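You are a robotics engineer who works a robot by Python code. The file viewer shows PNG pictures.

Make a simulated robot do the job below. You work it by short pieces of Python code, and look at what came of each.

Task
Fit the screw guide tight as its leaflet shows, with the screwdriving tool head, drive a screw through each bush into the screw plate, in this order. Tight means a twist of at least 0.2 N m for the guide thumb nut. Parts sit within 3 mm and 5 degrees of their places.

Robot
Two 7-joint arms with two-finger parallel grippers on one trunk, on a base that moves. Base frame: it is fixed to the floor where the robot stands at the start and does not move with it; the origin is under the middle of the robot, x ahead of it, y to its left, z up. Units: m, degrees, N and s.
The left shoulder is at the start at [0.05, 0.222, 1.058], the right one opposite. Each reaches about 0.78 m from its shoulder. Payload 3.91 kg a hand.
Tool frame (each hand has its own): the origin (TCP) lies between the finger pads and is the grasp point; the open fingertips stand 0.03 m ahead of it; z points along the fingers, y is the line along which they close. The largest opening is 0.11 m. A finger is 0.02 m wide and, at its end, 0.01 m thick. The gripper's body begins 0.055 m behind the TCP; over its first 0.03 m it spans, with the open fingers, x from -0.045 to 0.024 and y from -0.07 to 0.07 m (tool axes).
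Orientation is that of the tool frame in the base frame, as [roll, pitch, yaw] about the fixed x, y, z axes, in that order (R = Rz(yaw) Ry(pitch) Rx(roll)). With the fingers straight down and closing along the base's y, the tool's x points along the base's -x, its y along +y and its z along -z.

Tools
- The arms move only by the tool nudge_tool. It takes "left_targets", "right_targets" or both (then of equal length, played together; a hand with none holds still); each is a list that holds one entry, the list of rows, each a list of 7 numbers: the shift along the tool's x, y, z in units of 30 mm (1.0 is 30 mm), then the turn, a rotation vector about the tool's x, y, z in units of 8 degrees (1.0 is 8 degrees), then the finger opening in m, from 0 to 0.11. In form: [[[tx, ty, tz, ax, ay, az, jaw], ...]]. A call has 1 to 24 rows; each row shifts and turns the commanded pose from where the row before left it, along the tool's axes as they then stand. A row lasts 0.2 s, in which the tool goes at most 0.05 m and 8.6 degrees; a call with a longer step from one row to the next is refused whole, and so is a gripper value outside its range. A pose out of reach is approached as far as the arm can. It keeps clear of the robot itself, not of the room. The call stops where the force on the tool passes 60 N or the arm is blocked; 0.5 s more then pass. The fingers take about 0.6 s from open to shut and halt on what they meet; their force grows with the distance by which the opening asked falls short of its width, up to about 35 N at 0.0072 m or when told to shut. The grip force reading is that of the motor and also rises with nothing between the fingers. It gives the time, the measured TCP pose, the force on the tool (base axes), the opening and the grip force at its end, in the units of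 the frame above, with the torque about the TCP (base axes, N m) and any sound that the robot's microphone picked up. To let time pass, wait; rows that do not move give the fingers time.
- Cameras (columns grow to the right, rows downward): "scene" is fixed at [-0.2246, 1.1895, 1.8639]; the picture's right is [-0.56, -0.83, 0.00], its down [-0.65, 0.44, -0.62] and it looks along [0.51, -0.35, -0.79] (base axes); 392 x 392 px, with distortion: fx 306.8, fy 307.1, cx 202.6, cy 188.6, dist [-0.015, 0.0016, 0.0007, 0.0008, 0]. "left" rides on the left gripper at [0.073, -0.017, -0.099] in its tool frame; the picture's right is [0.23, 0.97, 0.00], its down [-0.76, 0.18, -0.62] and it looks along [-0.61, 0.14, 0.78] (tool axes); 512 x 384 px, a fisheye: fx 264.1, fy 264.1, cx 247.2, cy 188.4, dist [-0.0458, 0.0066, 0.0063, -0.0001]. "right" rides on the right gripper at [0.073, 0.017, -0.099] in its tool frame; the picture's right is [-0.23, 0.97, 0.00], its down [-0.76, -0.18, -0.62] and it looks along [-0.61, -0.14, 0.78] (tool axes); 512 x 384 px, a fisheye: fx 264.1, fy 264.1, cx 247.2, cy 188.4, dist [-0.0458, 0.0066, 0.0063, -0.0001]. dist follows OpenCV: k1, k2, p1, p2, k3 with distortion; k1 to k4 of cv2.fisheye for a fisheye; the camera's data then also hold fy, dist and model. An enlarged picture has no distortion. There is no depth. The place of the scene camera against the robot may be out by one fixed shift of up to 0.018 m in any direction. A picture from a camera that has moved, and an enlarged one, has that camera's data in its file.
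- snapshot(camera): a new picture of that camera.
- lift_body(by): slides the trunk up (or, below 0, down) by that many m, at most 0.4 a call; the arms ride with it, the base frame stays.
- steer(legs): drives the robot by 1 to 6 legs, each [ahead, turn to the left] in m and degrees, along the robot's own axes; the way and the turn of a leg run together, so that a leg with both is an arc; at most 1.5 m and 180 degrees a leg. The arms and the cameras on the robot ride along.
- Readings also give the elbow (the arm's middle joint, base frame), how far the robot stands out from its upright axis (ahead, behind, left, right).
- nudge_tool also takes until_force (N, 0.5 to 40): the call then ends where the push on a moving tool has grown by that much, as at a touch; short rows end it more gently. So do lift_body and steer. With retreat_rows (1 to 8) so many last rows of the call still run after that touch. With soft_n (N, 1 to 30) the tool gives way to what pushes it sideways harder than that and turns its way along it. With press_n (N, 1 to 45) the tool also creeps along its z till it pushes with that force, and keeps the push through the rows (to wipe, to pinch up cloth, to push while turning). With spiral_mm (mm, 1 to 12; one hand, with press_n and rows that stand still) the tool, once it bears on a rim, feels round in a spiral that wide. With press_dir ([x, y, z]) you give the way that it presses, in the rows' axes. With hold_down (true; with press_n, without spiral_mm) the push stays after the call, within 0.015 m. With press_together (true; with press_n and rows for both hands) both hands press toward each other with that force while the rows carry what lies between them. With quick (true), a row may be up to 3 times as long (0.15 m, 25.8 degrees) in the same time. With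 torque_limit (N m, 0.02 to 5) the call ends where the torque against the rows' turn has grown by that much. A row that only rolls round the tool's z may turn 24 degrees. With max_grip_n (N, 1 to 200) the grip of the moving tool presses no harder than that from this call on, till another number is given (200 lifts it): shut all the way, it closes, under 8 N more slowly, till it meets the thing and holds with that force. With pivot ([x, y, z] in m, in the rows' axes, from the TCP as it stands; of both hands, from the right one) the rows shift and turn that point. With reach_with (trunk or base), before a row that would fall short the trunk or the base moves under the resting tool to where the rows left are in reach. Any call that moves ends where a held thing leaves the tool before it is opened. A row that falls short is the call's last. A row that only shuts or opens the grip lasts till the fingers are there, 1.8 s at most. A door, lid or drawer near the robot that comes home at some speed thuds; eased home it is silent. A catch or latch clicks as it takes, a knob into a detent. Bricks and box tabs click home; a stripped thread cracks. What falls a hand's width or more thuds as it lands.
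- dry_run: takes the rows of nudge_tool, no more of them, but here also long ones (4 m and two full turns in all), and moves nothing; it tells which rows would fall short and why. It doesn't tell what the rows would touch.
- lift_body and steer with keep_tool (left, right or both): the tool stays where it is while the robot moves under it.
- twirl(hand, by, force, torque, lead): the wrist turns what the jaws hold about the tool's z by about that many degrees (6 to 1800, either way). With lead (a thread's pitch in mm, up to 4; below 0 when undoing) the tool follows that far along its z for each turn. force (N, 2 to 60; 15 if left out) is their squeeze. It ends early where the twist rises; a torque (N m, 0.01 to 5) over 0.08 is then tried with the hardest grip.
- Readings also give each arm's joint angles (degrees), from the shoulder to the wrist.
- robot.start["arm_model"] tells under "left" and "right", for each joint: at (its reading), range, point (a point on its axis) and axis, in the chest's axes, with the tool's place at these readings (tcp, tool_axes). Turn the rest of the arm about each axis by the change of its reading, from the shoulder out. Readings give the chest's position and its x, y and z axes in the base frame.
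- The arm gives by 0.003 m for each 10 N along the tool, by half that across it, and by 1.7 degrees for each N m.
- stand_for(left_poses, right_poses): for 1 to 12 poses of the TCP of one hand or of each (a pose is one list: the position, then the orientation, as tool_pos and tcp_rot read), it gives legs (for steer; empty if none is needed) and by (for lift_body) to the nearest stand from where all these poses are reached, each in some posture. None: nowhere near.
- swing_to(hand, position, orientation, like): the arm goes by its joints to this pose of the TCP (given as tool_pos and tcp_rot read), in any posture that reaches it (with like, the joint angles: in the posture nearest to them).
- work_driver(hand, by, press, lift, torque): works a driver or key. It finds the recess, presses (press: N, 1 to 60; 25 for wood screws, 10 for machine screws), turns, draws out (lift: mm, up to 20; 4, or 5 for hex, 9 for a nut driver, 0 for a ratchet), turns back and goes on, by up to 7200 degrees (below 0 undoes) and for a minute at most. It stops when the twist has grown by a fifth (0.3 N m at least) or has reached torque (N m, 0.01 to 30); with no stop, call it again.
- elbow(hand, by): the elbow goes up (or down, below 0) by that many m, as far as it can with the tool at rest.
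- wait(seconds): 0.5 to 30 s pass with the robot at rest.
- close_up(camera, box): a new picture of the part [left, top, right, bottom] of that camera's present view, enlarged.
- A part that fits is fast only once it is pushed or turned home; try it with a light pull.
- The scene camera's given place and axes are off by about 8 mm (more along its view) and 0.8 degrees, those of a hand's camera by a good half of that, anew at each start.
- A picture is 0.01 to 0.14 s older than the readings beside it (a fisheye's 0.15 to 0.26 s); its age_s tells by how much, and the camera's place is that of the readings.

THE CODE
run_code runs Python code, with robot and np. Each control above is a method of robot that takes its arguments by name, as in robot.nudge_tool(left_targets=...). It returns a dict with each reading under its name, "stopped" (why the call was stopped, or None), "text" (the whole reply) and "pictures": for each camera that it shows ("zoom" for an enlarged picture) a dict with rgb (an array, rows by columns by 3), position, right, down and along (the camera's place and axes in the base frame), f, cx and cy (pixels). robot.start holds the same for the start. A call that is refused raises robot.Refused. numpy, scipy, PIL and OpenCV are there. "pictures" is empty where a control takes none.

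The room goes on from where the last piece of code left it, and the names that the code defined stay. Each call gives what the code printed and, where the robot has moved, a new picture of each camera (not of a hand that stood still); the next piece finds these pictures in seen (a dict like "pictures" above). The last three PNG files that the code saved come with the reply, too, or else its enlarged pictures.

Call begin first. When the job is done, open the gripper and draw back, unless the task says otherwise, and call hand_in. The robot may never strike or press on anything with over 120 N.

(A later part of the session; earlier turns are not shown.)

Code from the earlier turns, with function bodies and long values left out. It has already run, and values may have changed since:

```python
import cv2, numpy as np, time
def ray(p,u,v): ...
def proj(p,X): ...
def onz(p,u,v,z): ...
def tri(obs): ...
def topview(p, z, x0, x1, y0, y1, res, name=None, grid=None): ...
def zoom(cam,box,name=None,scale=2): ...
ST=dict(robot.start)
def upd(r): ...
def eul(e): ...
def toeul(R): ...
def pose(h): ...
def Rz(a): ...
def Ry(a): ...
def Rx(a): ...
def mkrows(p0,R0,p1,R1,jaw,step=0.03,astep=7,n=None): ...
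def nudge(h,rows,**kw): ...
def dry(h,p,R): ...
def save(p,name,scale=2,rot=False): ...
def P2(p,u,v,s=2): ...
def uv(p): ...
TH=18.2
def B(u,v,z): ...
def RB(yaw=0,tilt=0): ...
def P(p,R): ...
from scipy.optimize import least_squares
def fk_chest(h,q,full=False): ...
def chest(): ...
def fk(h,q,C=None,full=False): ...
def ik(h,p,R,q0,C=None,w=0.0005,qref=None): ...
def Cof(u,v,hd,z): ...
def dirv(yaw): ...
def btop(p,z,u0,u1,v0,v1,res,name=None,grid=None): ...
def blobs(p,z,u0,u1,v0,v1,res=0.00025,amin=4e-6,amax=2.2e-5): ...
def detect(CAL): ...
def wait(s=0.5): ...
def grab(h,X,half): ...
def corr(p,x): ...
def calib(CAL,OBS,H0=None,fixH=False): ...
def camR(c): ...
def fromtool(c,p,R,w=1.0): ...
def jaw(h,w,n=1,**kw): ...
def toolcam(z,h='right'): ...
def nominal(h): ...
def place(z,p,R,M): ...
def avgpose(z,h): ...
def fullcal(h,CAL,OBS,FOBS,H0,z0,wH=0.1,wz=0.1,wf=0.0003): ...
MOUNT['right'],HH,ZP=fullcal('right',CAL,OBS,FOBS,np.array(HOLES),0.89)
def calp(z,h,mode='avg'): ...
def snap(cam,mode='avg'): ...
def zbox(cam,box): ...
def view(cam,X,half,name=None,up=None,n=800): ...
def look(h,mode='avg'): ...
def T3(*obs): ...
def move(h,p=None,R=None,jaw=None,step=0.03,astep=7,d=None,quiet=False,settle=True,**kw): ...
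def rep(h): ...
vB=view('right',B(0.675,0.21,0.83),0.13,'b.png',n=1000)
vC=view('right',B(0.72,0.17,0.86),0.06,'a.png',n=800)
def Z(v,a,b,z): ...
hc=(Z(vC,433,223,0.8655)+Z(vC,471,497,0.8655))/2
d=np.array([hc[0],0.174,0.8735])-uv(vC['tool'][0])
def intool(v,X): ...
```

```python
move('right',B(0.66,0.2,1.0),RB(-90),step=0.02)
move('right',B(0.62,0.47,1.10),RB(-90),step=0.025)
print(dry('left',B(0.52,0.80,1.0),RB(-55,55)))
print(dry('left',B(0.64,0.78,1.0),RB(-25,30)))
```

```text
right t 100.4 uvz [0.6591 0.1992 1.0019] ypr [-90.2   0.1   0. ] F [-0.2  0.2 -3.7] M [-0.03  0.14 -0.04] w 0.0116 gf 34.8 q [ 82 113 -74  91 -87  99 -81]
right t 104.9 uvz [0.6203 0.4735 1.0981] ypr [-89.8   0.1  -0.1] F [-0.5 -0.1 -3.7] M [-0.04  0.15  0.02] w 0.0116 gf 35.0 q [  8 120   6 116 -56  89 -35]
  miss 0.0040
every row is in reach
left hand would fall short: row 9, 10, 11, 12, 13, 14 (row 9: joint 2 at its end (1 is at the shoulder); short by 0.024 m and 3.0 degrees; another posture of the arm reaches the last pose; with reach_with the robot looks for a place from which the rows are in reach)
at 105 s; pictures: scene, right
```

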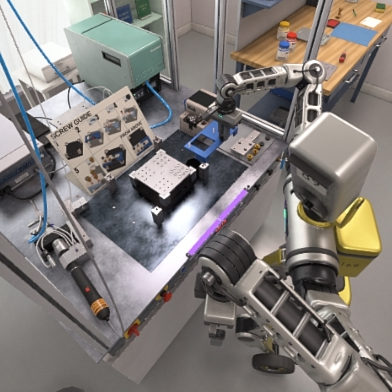

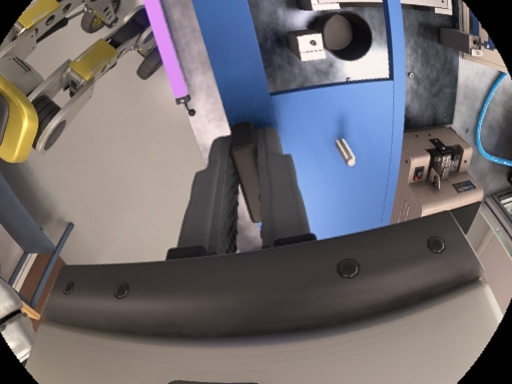

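```python
move('left',B(0.52,0.80,1.0),RB(-55,55),jaw=0.11)
snap('left');l1=view('left',B(0.66,0.49,1.05),0.13,'a.png',n=1000)
print(uv(ST['left_elbow']),uv(ST['right_elbow']))
```

```text
left t 108.9 uvz [0.5191 0.8023 1.0015] ypr [-53.9 -54.9  -0.6] F [ 0.   0.1 -0.3] M [-0.01  0.    0.  ] w 0.11 gf 0.0 q [-68 146  61 115 134 -16 -37]
[0.2222 1.1055 1.2203] [0.4424 0.2476 1.2829]
at 109 s; pictures: scene, left, a.png
```

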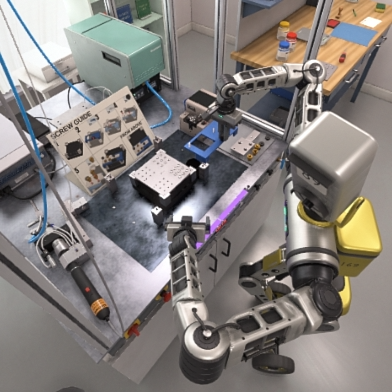

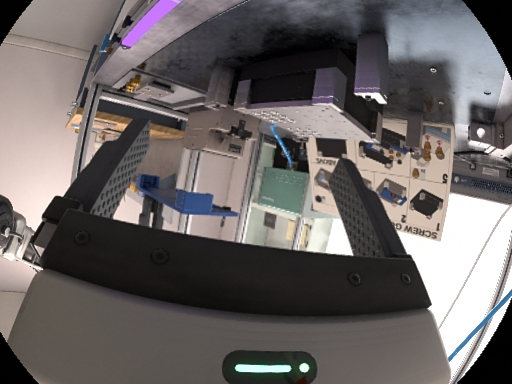

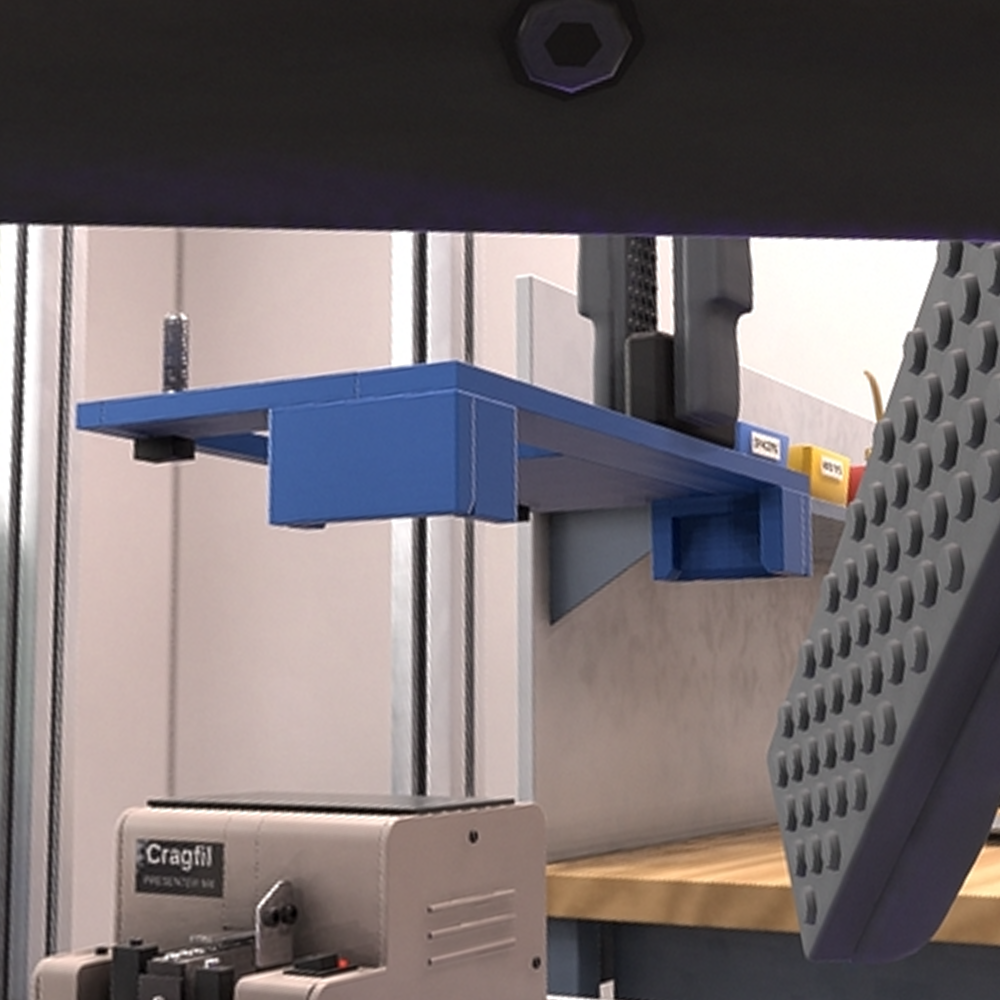

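```python
l2=view('left',B(0.635,0.395,1.045),0.03,'c.png',n=600)
move('right',B(0.709,0.616,1.02),RB(-90),step=0.02)
move('right',B(0.709,0.616,0.972),RB(-90),step=0.01,until_force=6)
snap('right','tool');r1=view('right',B(0.76,0.66,0.92),0.07,'a.png',n=900)
snap('left');l1=view('left',B(0.72,0.68,0.91),0.09,'b.png',n=900)
```

```text
right t 111.8 uvz [0.7076 0.6141 1.0184] ypr [-89.7  -0.2   0.3] F [-0.2  0.1 -3.5] M [-0.04  0.12 -0.03] w 0.0116 gf 34.8 q [-42 137  35  95 -57  72 -30]
right t 114.5 uvz [0.7097 0.6157 0.9725] ypr [-90.2  -0.2   0.1] F [ 0.1 -0.3 -3.9] M [ 0.04  0.15 -0.01] w 0.0116 gf 34.7 q [-47 138  33  95 -59  66 -29]
at 115 s; pictures: scene, right, c.png, a.png, b.png
```

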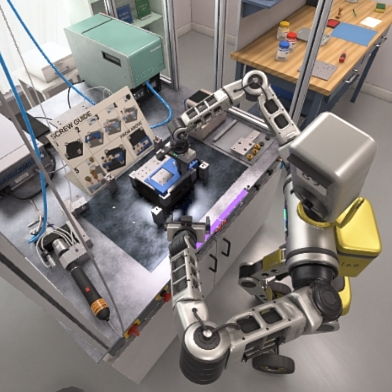

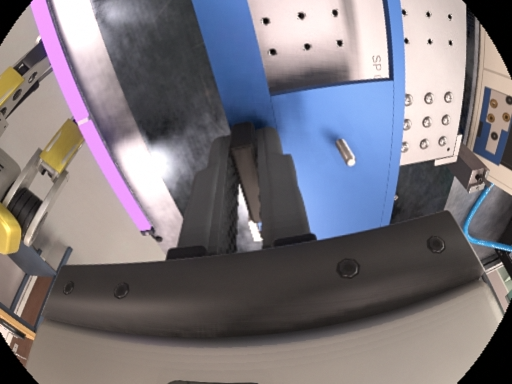

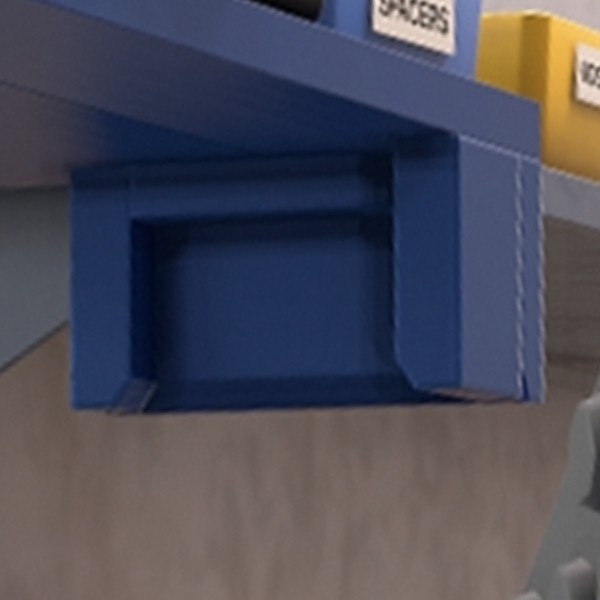

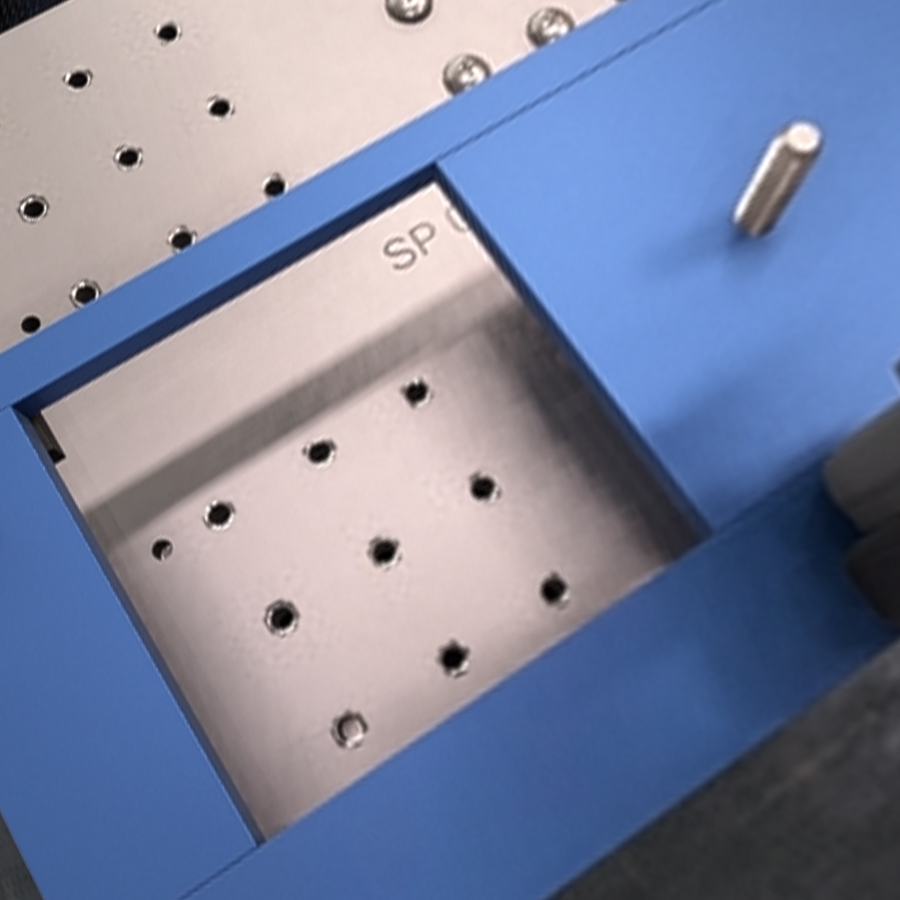

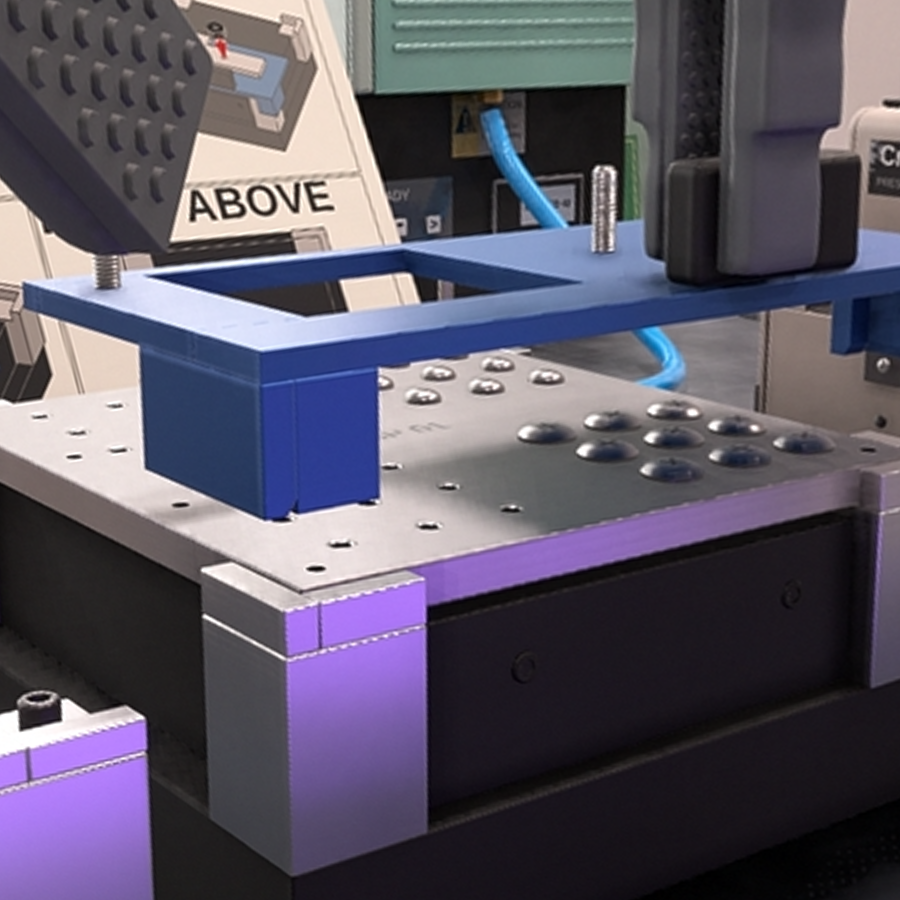

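```python
zt=uv(r1['tool'][0])[2]-0.0334
W=np.array([Z(r1,*p,zt) for p in[(712,534),(437,162),(13,404),(260,845)]]);print(W,W.mean(0))
Hs=np.array([Z(r1,*p,ZP) for p in[(554,590),(453,658),(350,730),(483,487),(384,551),(282,618),(416,391),(319,452),(219,514)]]);print(Hs,Hs.mean(0))
print('stud2',Z(r1,803,138,zt+0.02))
print('win ang',np.degrees(np.arctan2(*(W[3]+W[2]-W[0]-W[1])[[0,1]])),'holes',np.degrees(np.arctan2(*(Hs[[2,5,8]].sum(0)-Hs[[0,3,6]].sum(0))[[0,1]])))
print(Hs.mean(0)-W.mean(0))
```

```text
[[0.7266 0.6408 0.9391]
 [0.7933 0.6402 0.9391]
 [0.7936 0.7093 0.9391]
 [0.7266 0.7094 0.9391]] [0.76   0.6749 0.9391]
[[0.735  0.6538 0.8888]
 [0.735  0.6758 0.8888]
 [0.7347 0.6976 0.8888]
 [0.7581 0.6537 0.8888]
 [0.7581 0.6757 0.8888]
 [0.7579 0.6976 0.8888]
 [0.7811 0.6538 0.8888]
 [0.7809 0.6758 0.8888]
 [0.7809 0.6976 0.8888]] [0.758  0.6757 0.8888]
stud2 [0.7598 0.6072 0.9591]
win ang 0.10450523832062639 holes -0.28451177046718645
[-0.0021  0.0008 -0.0503]
at 115 s; pictures: none, as the robot has not moved
```

```python
move('right',d=[-0.0016,0.0005,-0.012],R=Rz(0.35)@pose('right')[1],step=0.006,until_force=5)
snap('left');l1=view('left',B(0.715,0.70,0.895),0.05,'a.png',n=700)
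move('right',d=[0,0,-0.032],step=0.003,until_force=6)
snap('left');l1=view('left',B(0.72,0.68,0.89),0.09,'b.png',n=900)
```

```text
right t 116.1 uvz [0.7071 0.6174 0.96  ] ypr [-89.6  -0.3  -0.3] F [ 0.2 -0.2 -3.8] M [0.02 0.11 0.04] w 0.0116 gf 34.9 q [-48 138  33  96 -60  65 -28]
STOP stopped in row 11 (right hand): the force on the tool changed by as much as was asked; the commanded pose now lies on the row's line, as far along as the tool got ["stopped in row 11 (right hand): the force on the tool changed by as much as was asked; the commanded pose now lies on the row's line, as far along as the tool got"] F [0.5, 0.3, -1.7] pos [0.708  0.6169 0.9346]
right t 119.5 uvz [0.708  0.6169 0.9346] ypr [-89.8  -0.1   0. ] F [ 0.4 -0.3 -2.4] M [-0.1   0.05 -0.06] w 0.0116 gf 35.1 q [-51 138  32  96 -62  61 -28]
at 119 s; pictures: scene, right, a.png, b.png
```

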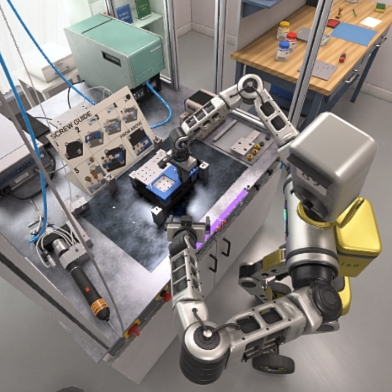

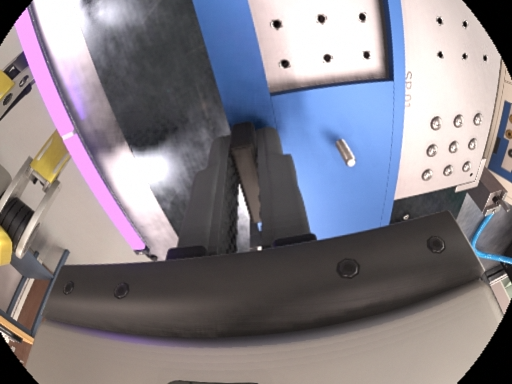

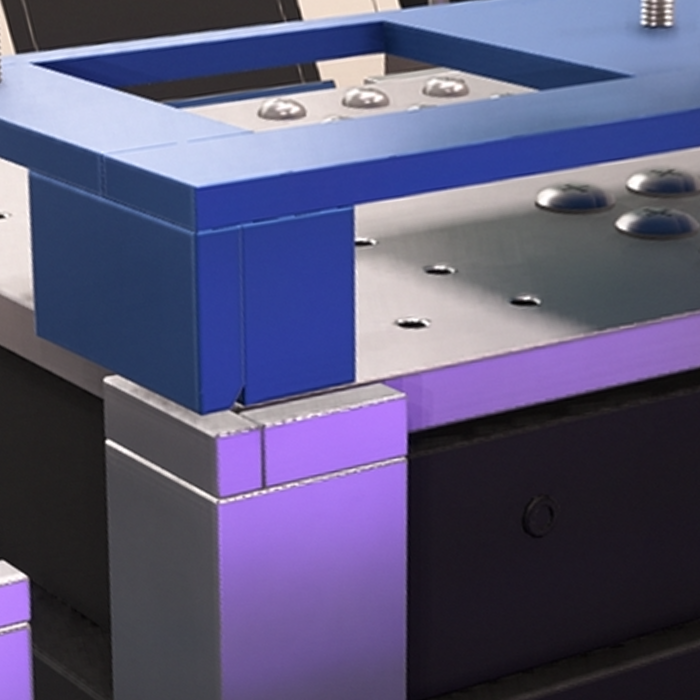

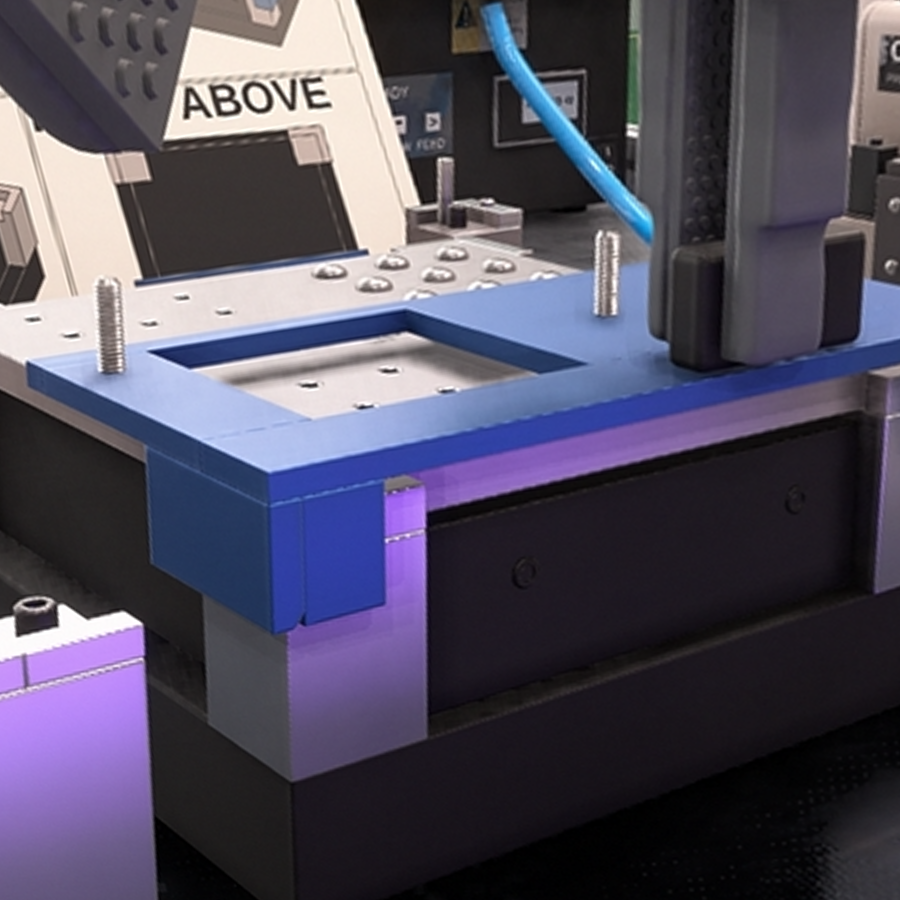

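```python
def extra(r): return [l for l in r['text'].split('\n') if not any(l.startswith(s) for s in('t:','left','right_','right joints','trunk t','robot x','stands','chest','at '))]
r=nudge('right',[[0,0,0,0,0,0,0.0]]*8,press_n=12);print(extra(r));rep('right')
wait();rep('right')
jaw('right',0.035);wait();rep('right')
move('right',d=[0,0,0.06],step=0.015)
move('right',B(0.755,0.66,1.0),RB(-90),jaw=0.11)
snap('right');r1=view('right',B(0.76,0.65,0.90),0.11,'a.png',n=1000)
snap('left');l1=view('left',B(0.72,0.66,0.89),0.12,'b.png',n=900)
```

```text
[]
right t 121.2 uvz [0.708  0.6169 0.9346] ypr [-89.8  -0.1   0.1] F [-0.4 -1.8  7.2] M [-0.13  0.16 -0.05] w 0.0116 gf 34.7 q [-51 138  32  96 -62  61 -28]
right t 121.7 uvz [0.708  0.6169 0.9346] ypr [-89.8  -0.1   0.1] F [-0.4 -1.9  7.4] M [-0.16  0.16 -0.09] w 0.0116 gf 35.7 q [-51 138  32  96 -62  61 -28]
right t 123.4 uvz [0.7076 0.618  0.934 ] ypr [-89.8  -0.1   0. ] F [-0.  -0.3  0. ] M [-0.03 -0.01  0.03] w 0.0346 gf 0.1 q [-51 138  32  96 -61  61 -28]
right t 125.1 uvz [0.7087 0.6175 0.9882] ypr [-89.8  -0.1   0. ] F [ 0.  -0.3  0. ] M [ 0.03 -0.02  0.  ] w 0.0346 gf 0.0 q [-45 138  33  95 -58  68 -30]
  miss 0.0059
right t 126.7 uvz [0.7562 0.6596 1.001 ] ypr [-89.8   0.3  -0.3] F [-0.2 -0.5  0.4] M [ 0.02 -0.05  0.02] w 0.11 gf 0.0 q [-55 146  42  76 -54  74 -36]
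at 127 s; pictures: scene, right, a.png, b.png
```

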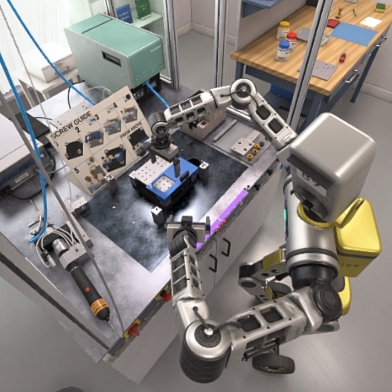

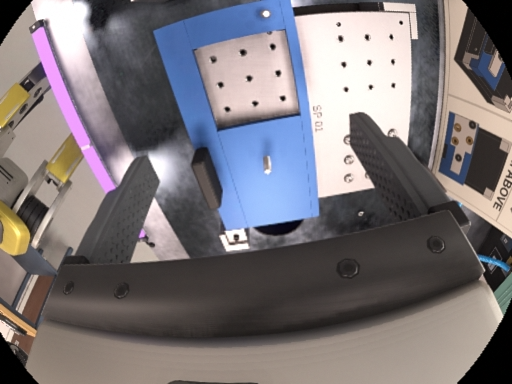

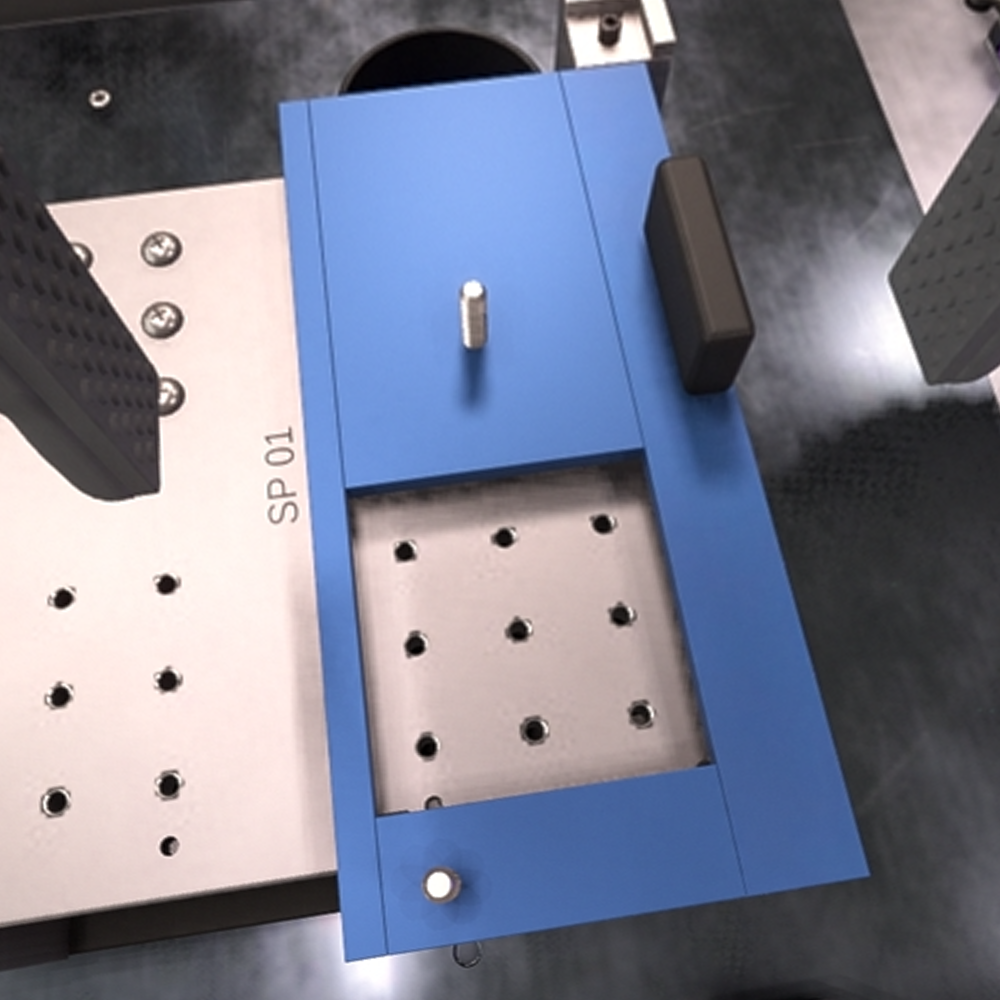

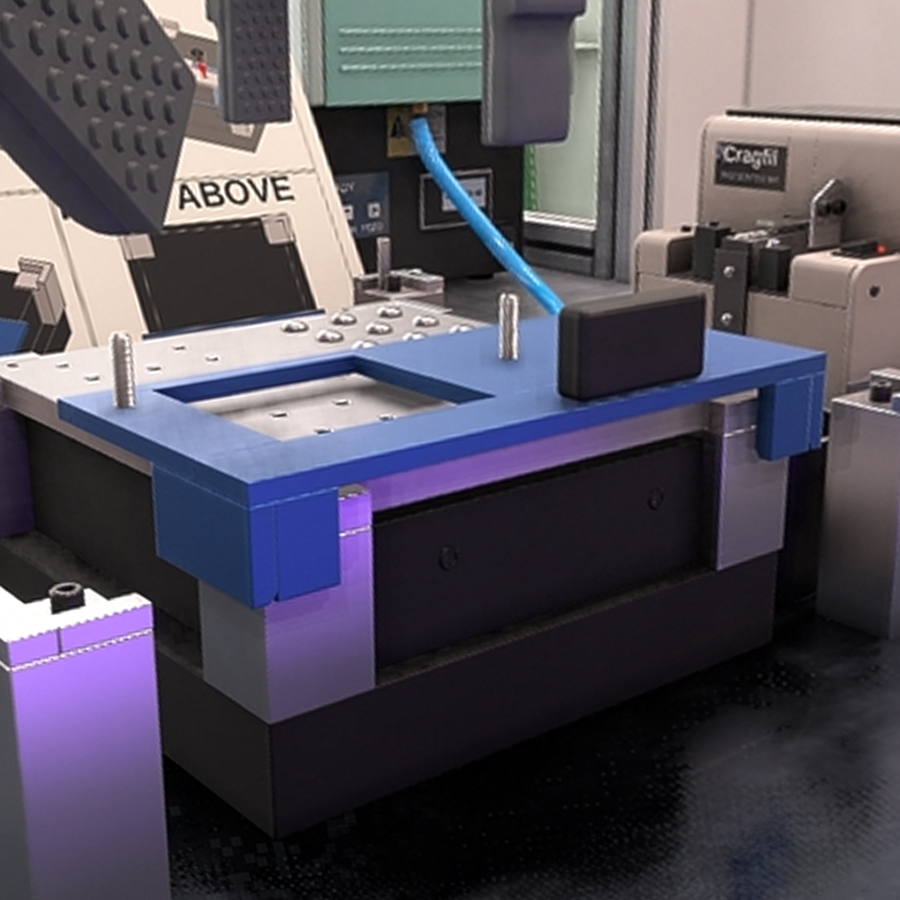

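```python
ZF=0.9005
Hs=np.array([Z(r1,*p,ZP) for p in[(603,523),(621,614),(641,713),(504,537),(518,629),(534,729),(404,551),(415,644),(427,745)]]);print(Hs.mean(0));off=np.r_[HH[:9].mean(0)-Hs.mean(0)[:2],0]
W=np.array([Z(r1,*p,ZF) for p in[(643,448),(345,488),(376,817),(717,765)]]);print(W+off,W.mean(0)+off)
S1=Z(r1,439,884,ZF+0.02)+off;S2=Z(r1,473,288,ZF+0.02)+off;print(S1,S2,S1-S2)
move('right',B(0.70,0.50,1.02),RB(-90),jaw=0.10)
move('right',B(0.665,0.26,0.98),RB(-90))
print(uv(ST['right_elbow']))
move('right',B(0.6623,0.215,0.92),RB(-90))
snap('right');r1=view('right',B(0.662,0.20,0.83),0.10,'a.png',n=1000)
```

```text
[0.7596 0.6766 0.8888]
[[0.7258 0.6424 0.9005]
 [0.7928 0.6425 0.9005]
 [0.7925 0.7121 0.9005]
 [0.7253 0.7121 0.9005]] [0.7591 0.6773 0.9005]
[0.7808 0.7259 0.9205] [0.7592 0.6085 0.9205] [0.0216 0.1174 0.    ]
right t 128.8 uvz [0.6983 0.4994 1.022 ] ypr [-90.3   0.    0.1] F [ 0.2 -0.   0.2] M [-0.01 -0.02 -0.01] w 0.0995 gf 0.1 q [-27 115  28 104 -69  83 -35]
right t 131.5 uvz [0.6632 0.2586 0.9787] ypr [-89.9  -0.2   0.1] F [-0.1  0.1  0. ] M [ 0.    0.01 -0.01] w 0.0995 gf 0.1 q [ -44   68   69  100 -102  114  -71]
[0.4061 0.1956 1.0547]
right t 133.0 uvz [0.6637 0.217  0.9209] ypr [-89.9  -0.2   0.1] F [ 0.5 -0.2 -0.2] M [-0.01  0.03  0.  ] w 0.0995 gf 0.2 q [ -46   64   65   94 -108  106  -81]
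at 133 s; pictures: scene, right, a.png
```

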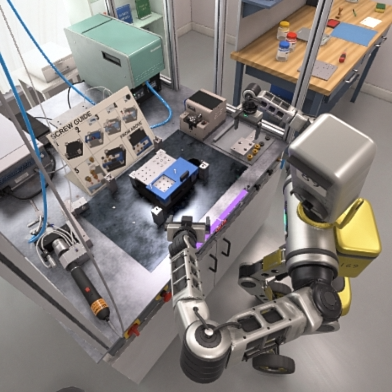

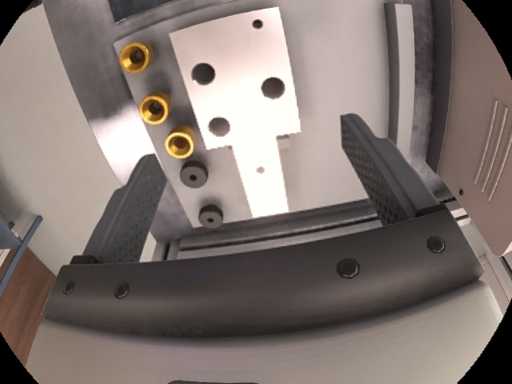

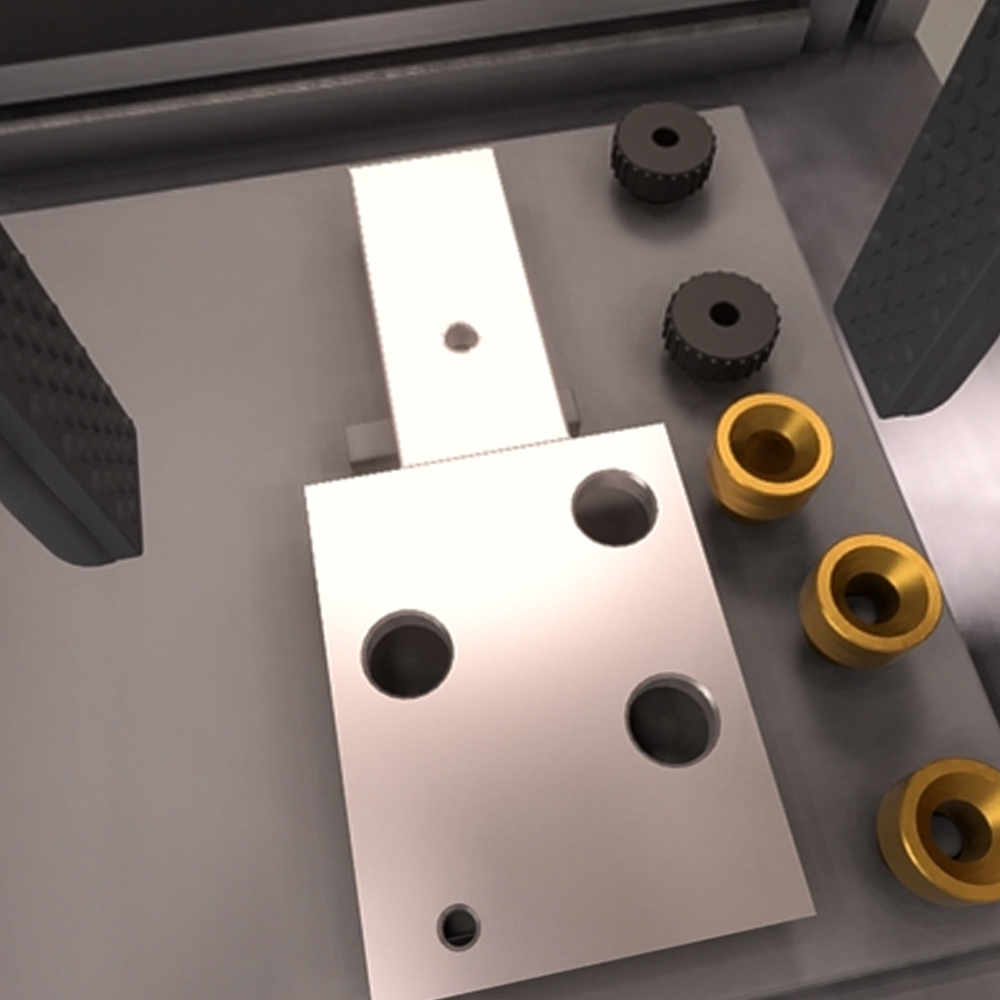

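```python
for p in [(305,486),(665,423),(816,912),(350,168),(493,148),(459,927),(461,337)]: print(Z(r1,*p,0.8297))
print('b3',Z(r1,772,442,0.8345),Z(r1,712,446,0.8345),'b2',Z(r1,876,589,0.8345),Z(r1,810,592,0.8345))
r2=view('right',B(0.632,0.205,0.828),0.035,'a.png',n=800)
snap('scene');s1=view('scene',B(0.65,0.25,0.828),0.06,'b.png',n=800)
```

```text
[0.6998 0.1892 0.8297]
[0.6248 0.1894 0.8297]
[0.6251 0.2853 0.8297]
[0.6796 0.1071 0.8297]
[0.645  0.1075 0.8297]
[0.6841 0.2758 0.8297]
[0.6625 0.1598 0.8297]
b3 [0.6063 0.2004 0.8345] [0.6184 0.1989 0.8345] b2 [0.5971 0.2342 0.8345] [0.6094 0.2323 0.8345]
at 133 s; pictures: a.png, b.png
```

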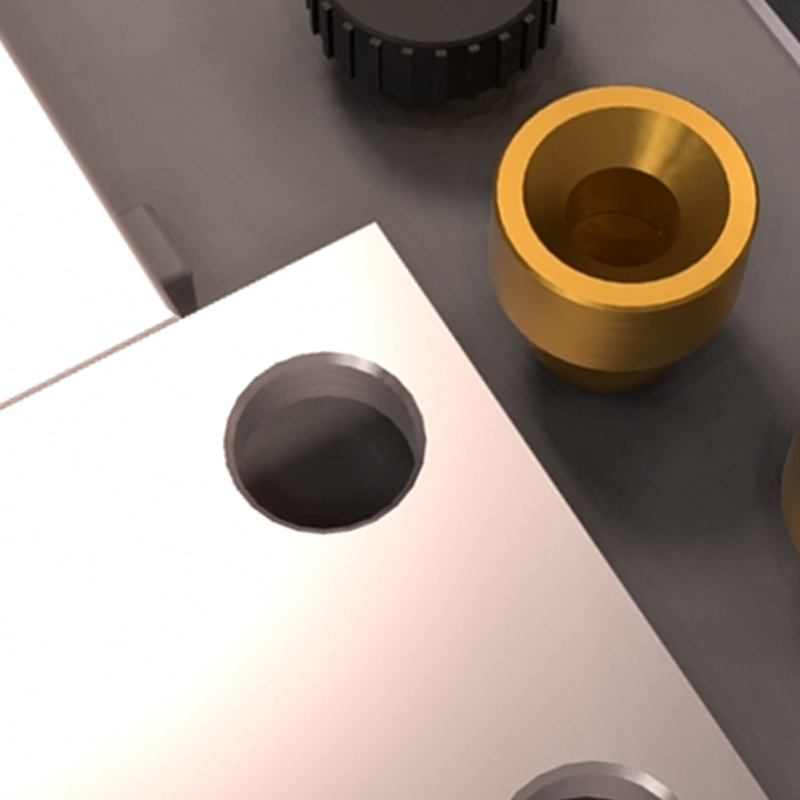

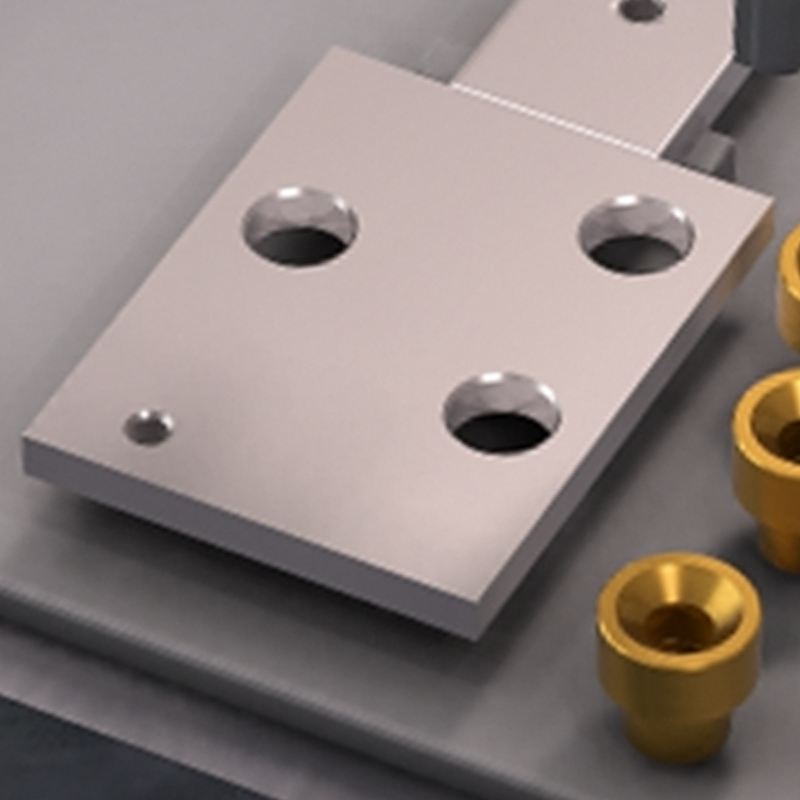

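```python
jaw('right',0.081)
d=np.array([0.6628,0.226,0.872])-uv(r1['tool'][0])
move('right',d=d,R=RB(-90),step=0.012,until_force=5)
snap('right','tool');r1=view('right',B(0.662,0.225,0.83),0.07,'a.png',n=1000)
```

```text
right t 136.3 uvz [0.6607 0.2261 0.8728] ypr [-90.1   0.2  -0.2] F [ 0.2 -0.2 -0.5] M [-0.01  0.   -0.01] w 0.0805 gf 0.1 q [ -47   61   57   94 -109   98  -79]
at 136 s; pictures: scene, right, a.png
```

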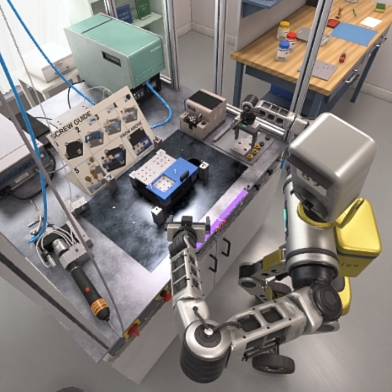

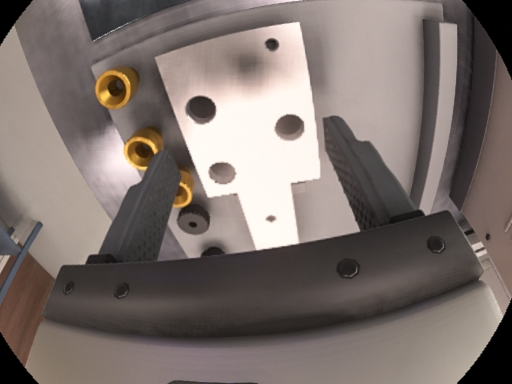

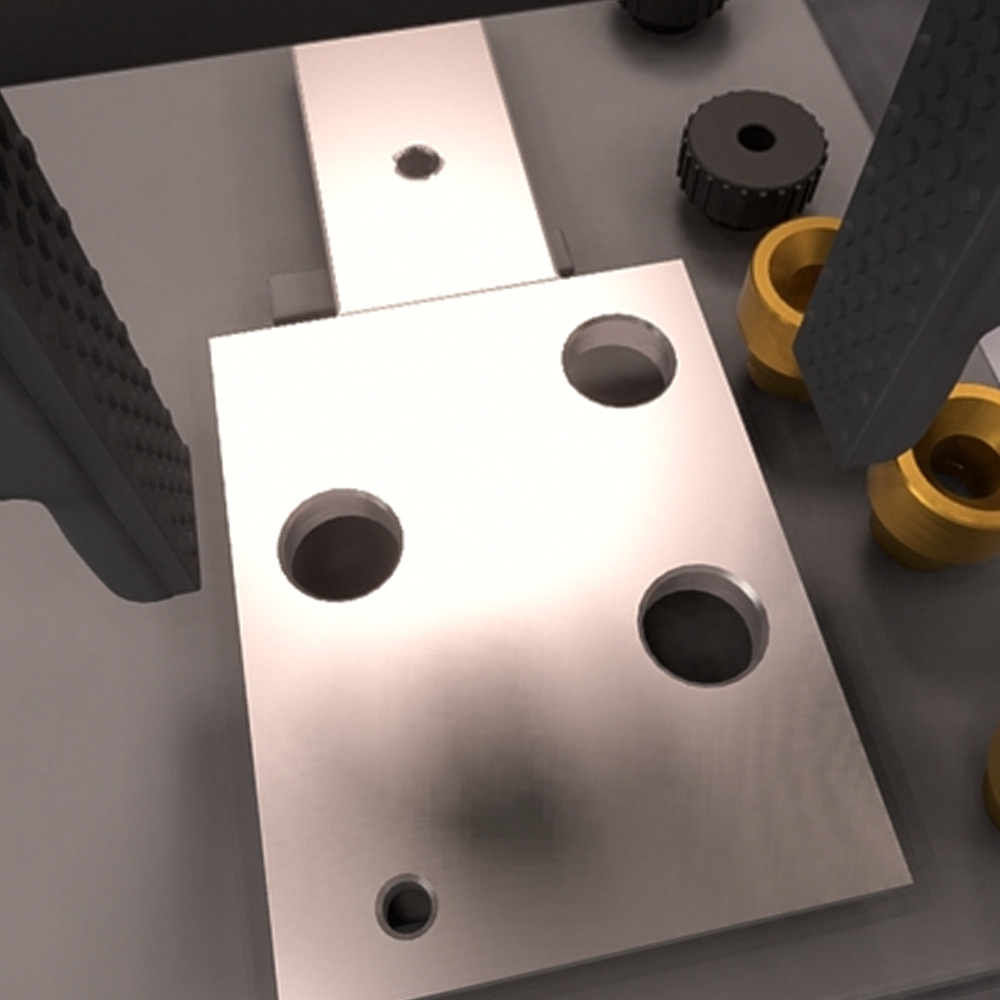

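```python
def fitflat(v,model,px,z0,full=False):
    model=np.array(model,float);px=np.array(px,float)
    if model.shape[1]==2: model=np.c_[model,np.zeros(len(model))]
    def X(x):
        R=Rz(x[3])@(Ry(x[4])@Rx(x[5]) if full else np.eye(3))
        return (model@R.T+x[:3])@Rz(TH).T
    x0=np.r_[Z(v,*px[0],z0+model[0,2])-model[0],0,0,0][:6 if full else 4]
    s=least_squares(lambda x:(proj(v,X(x))-px).ravel(),x0,x_scale=[1e-3]*3+[1]*(len(x0)-3))
    return s.x,np.abs(s.fun).max().round(1)
PM=dict(ps2=(0,0),ps1=(0.0217,0.1168),BR=(0.0375,0.0296),FR=(-0.0375,0.0296),FL=(-0.0375,0.1262),pA=(0.0229,0.068),pB=(-0.0229,0.0461),pC=(-0.0229,0.0899))
x,e=fitflat(r1,[PM[k] for k in('ps2','ps1','BR','FR','FL','pA','pB','pC')],[(418,161),(407,906),(209,338),(681,260),(913,882),(340,545),(619,360),(703,625)],0.83);print(x,e,uv(r1['tool'][0]))
d=np.array([x[0]+0.0003,x[1]+0.0665,x[2]+0.0245])-uv(r1['tool'][0]);print(d)
move('right',d=[d[0],d[1],0],R=RB(-90+x[3]),quiet=True)
move('right',d=[0,0,d[2]],step=0.004,until_force=4)
snap('right','tool');r1=view('right',B(0.662,0.225,0.83),0.07,'a.png',n=1000)
```

```text
[0.6621 0.1585 0.8289 0.0439] 2.6 [0.6607 0.2261 0.8728]
[ 0.0017 -0.001  -0.0194]
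right t 139.2 uvz [0.6634 0.2267 0.8504] ypr [-90.2   0.2  -0.2] F [-0.   0.3  0. ] M [ 0.01 -0.01  0.  ] w 0.0805 gf 0.1 q [ -46   62   53   92 -109   94  -80]
at 139 s; pictures: scene, right, a.png
```

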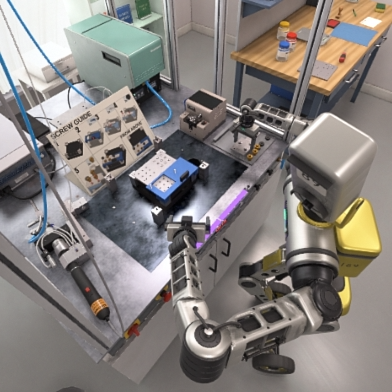

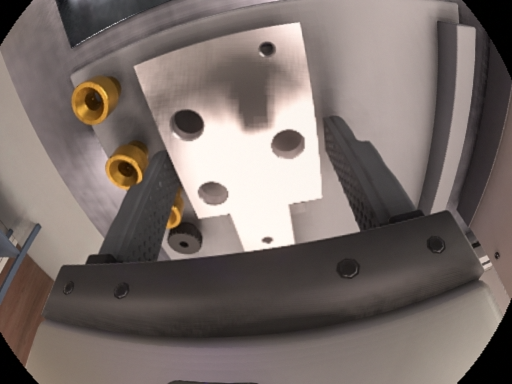

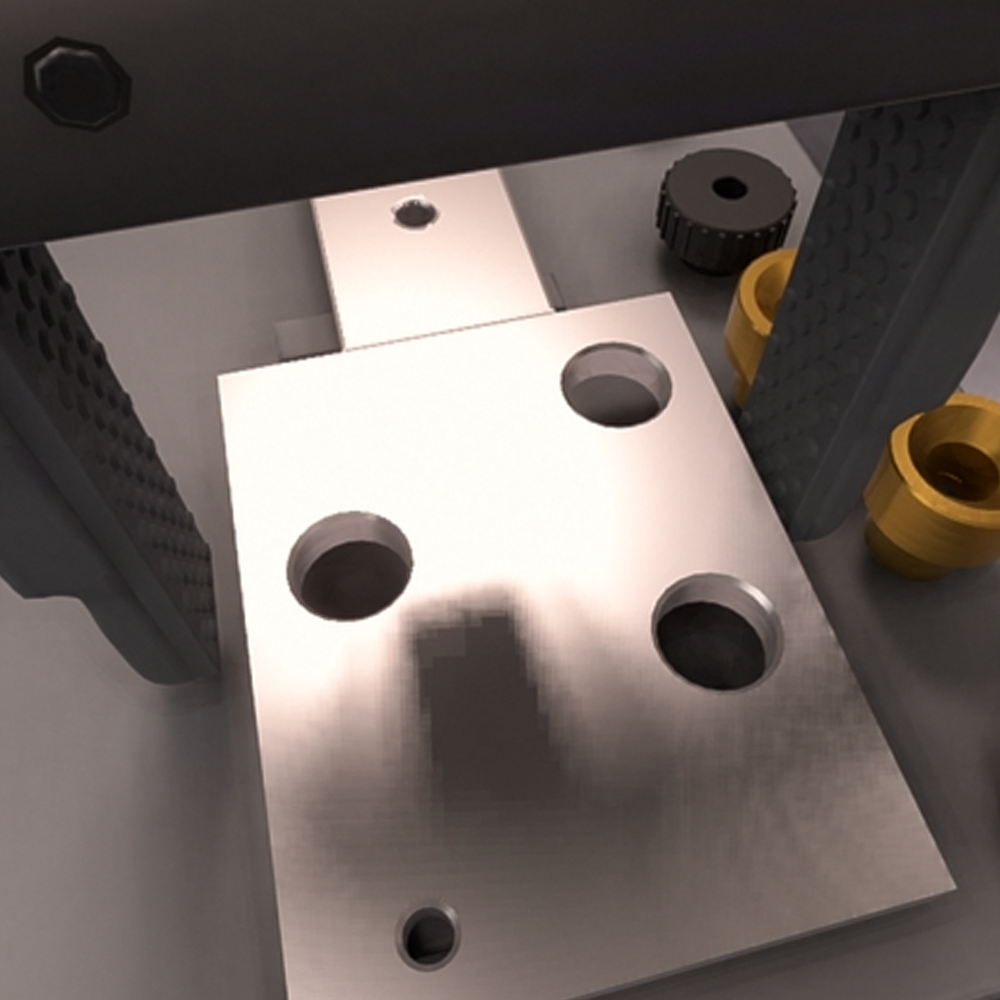

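```python
x,e=fitflat(r1,[PM[k] for k in('ps2','ps1','BR','FR','FL','pA','pB','pC')],[(415,212),(429,935),(218,375),(669,292),(956,888),(350,565),(616,384),(718,631)],0.83);print(x,e,uv(r1['tool'][0]))
h=uv(r1['tool'][0])[2]-x[2];print('tcp above top',h)
if h<0.0235: move('right',d=[0,0,0.024-h],quiet=True)
jaw('right',0.06);look('right','tool');rep('right')
move('right',d=[0,0,0.03],step=0.006)
snap('right','tool');r1=view('right',B(0.662,0.225,0.86),0.07,'a.png',n=1000)
```

```text
[ 0.6613  0.1602  0.8268 -0.0391] 1.8 [0.6634 0.2267 0.8504]
tcp above top 0.023639144863887296
right t 140.3 uvz [0.6633 0.227  0.8503] ypr [-90.3  -0.2   0.1] F [ 0.4 -0.7 -0. ] M [0.06 0.01 0.01] w 0.0757 gf 34.5 q [ -46   62   53   93 -109   94  -79]
right t 142.4 uvz [0.6629 0.2249 0.883 ] ypr [-90.2  -0.2   0.1] F [-0.1 -0.1 -2.1] M [ 0.02 -0.01  0.01] w 0.0757 gf 35.2 q [ -47   62   58   94 -108   99  -79]
at 142 s; pictures: scene, right, a.png
```

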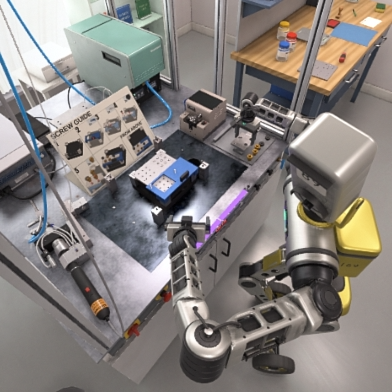

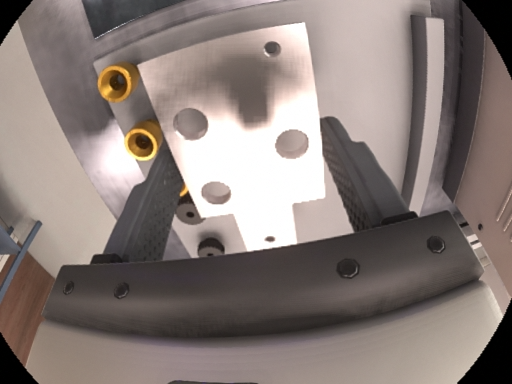

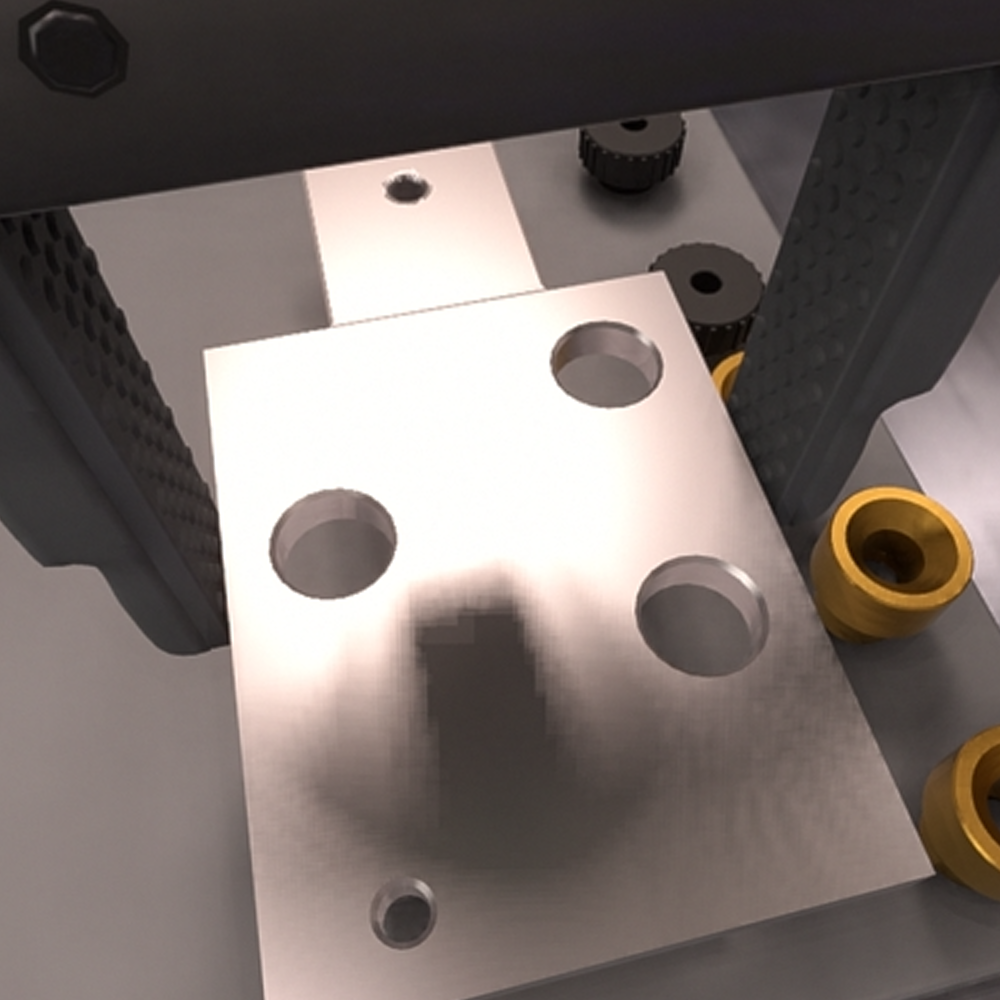

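```python
move('right',B(0.665,0.26,0.99),RB(-90),step=0.02,quiet=True)
move('right',B(0.72,0.52,1.0),RB(-90),step=0.02)
move('right',B(0.76,0.6745,0.985),RB(-90),step=0.02)
move('right',B(0.76,0.6745,0.962),RB(-90),step=0.008,until_force=4)
snap('right','tool');r1=view('right',B(0.775,0.69,0.92),0.085,'a.png',n=1000)
snap('left');l1=view('left',B(0.765,0.67,0.92),0.075,'b.png',n=900)
```

```text
right t 148.2 uvz [0.7219 0.5181 1.0009] ypr [-89.8   0.1   0. ] F [ 0.2 -0.1 -2. ] M [ 0.04 -0.   -0.01] w 0.0757 gf 34.4 q [-50 113  51  98 -76  87 -35]
right t 151.0 uvz [0.7613 0.6756 0.9837] ypr [-90.1  -0.   -0.1] F [ 0.1  0.1 -2.1] M [ 0.01 -0.   -0.01] w 0.0757 gf 35.4 q [-62 146  49  73 -60  76 -33]
right t 152.9 uvz [0.7589 0.6744 0.9613] ypr [-90.1  -0.   -0.1] F [ 0.1  0.1 -2.1] M [ 0.04 -0.03  0.  ] w 0.0757 gf 35.5 q [-64 146  48  74 -61  73 -32]
at 153 s; pictures: scene, right, a.png, b.png
```

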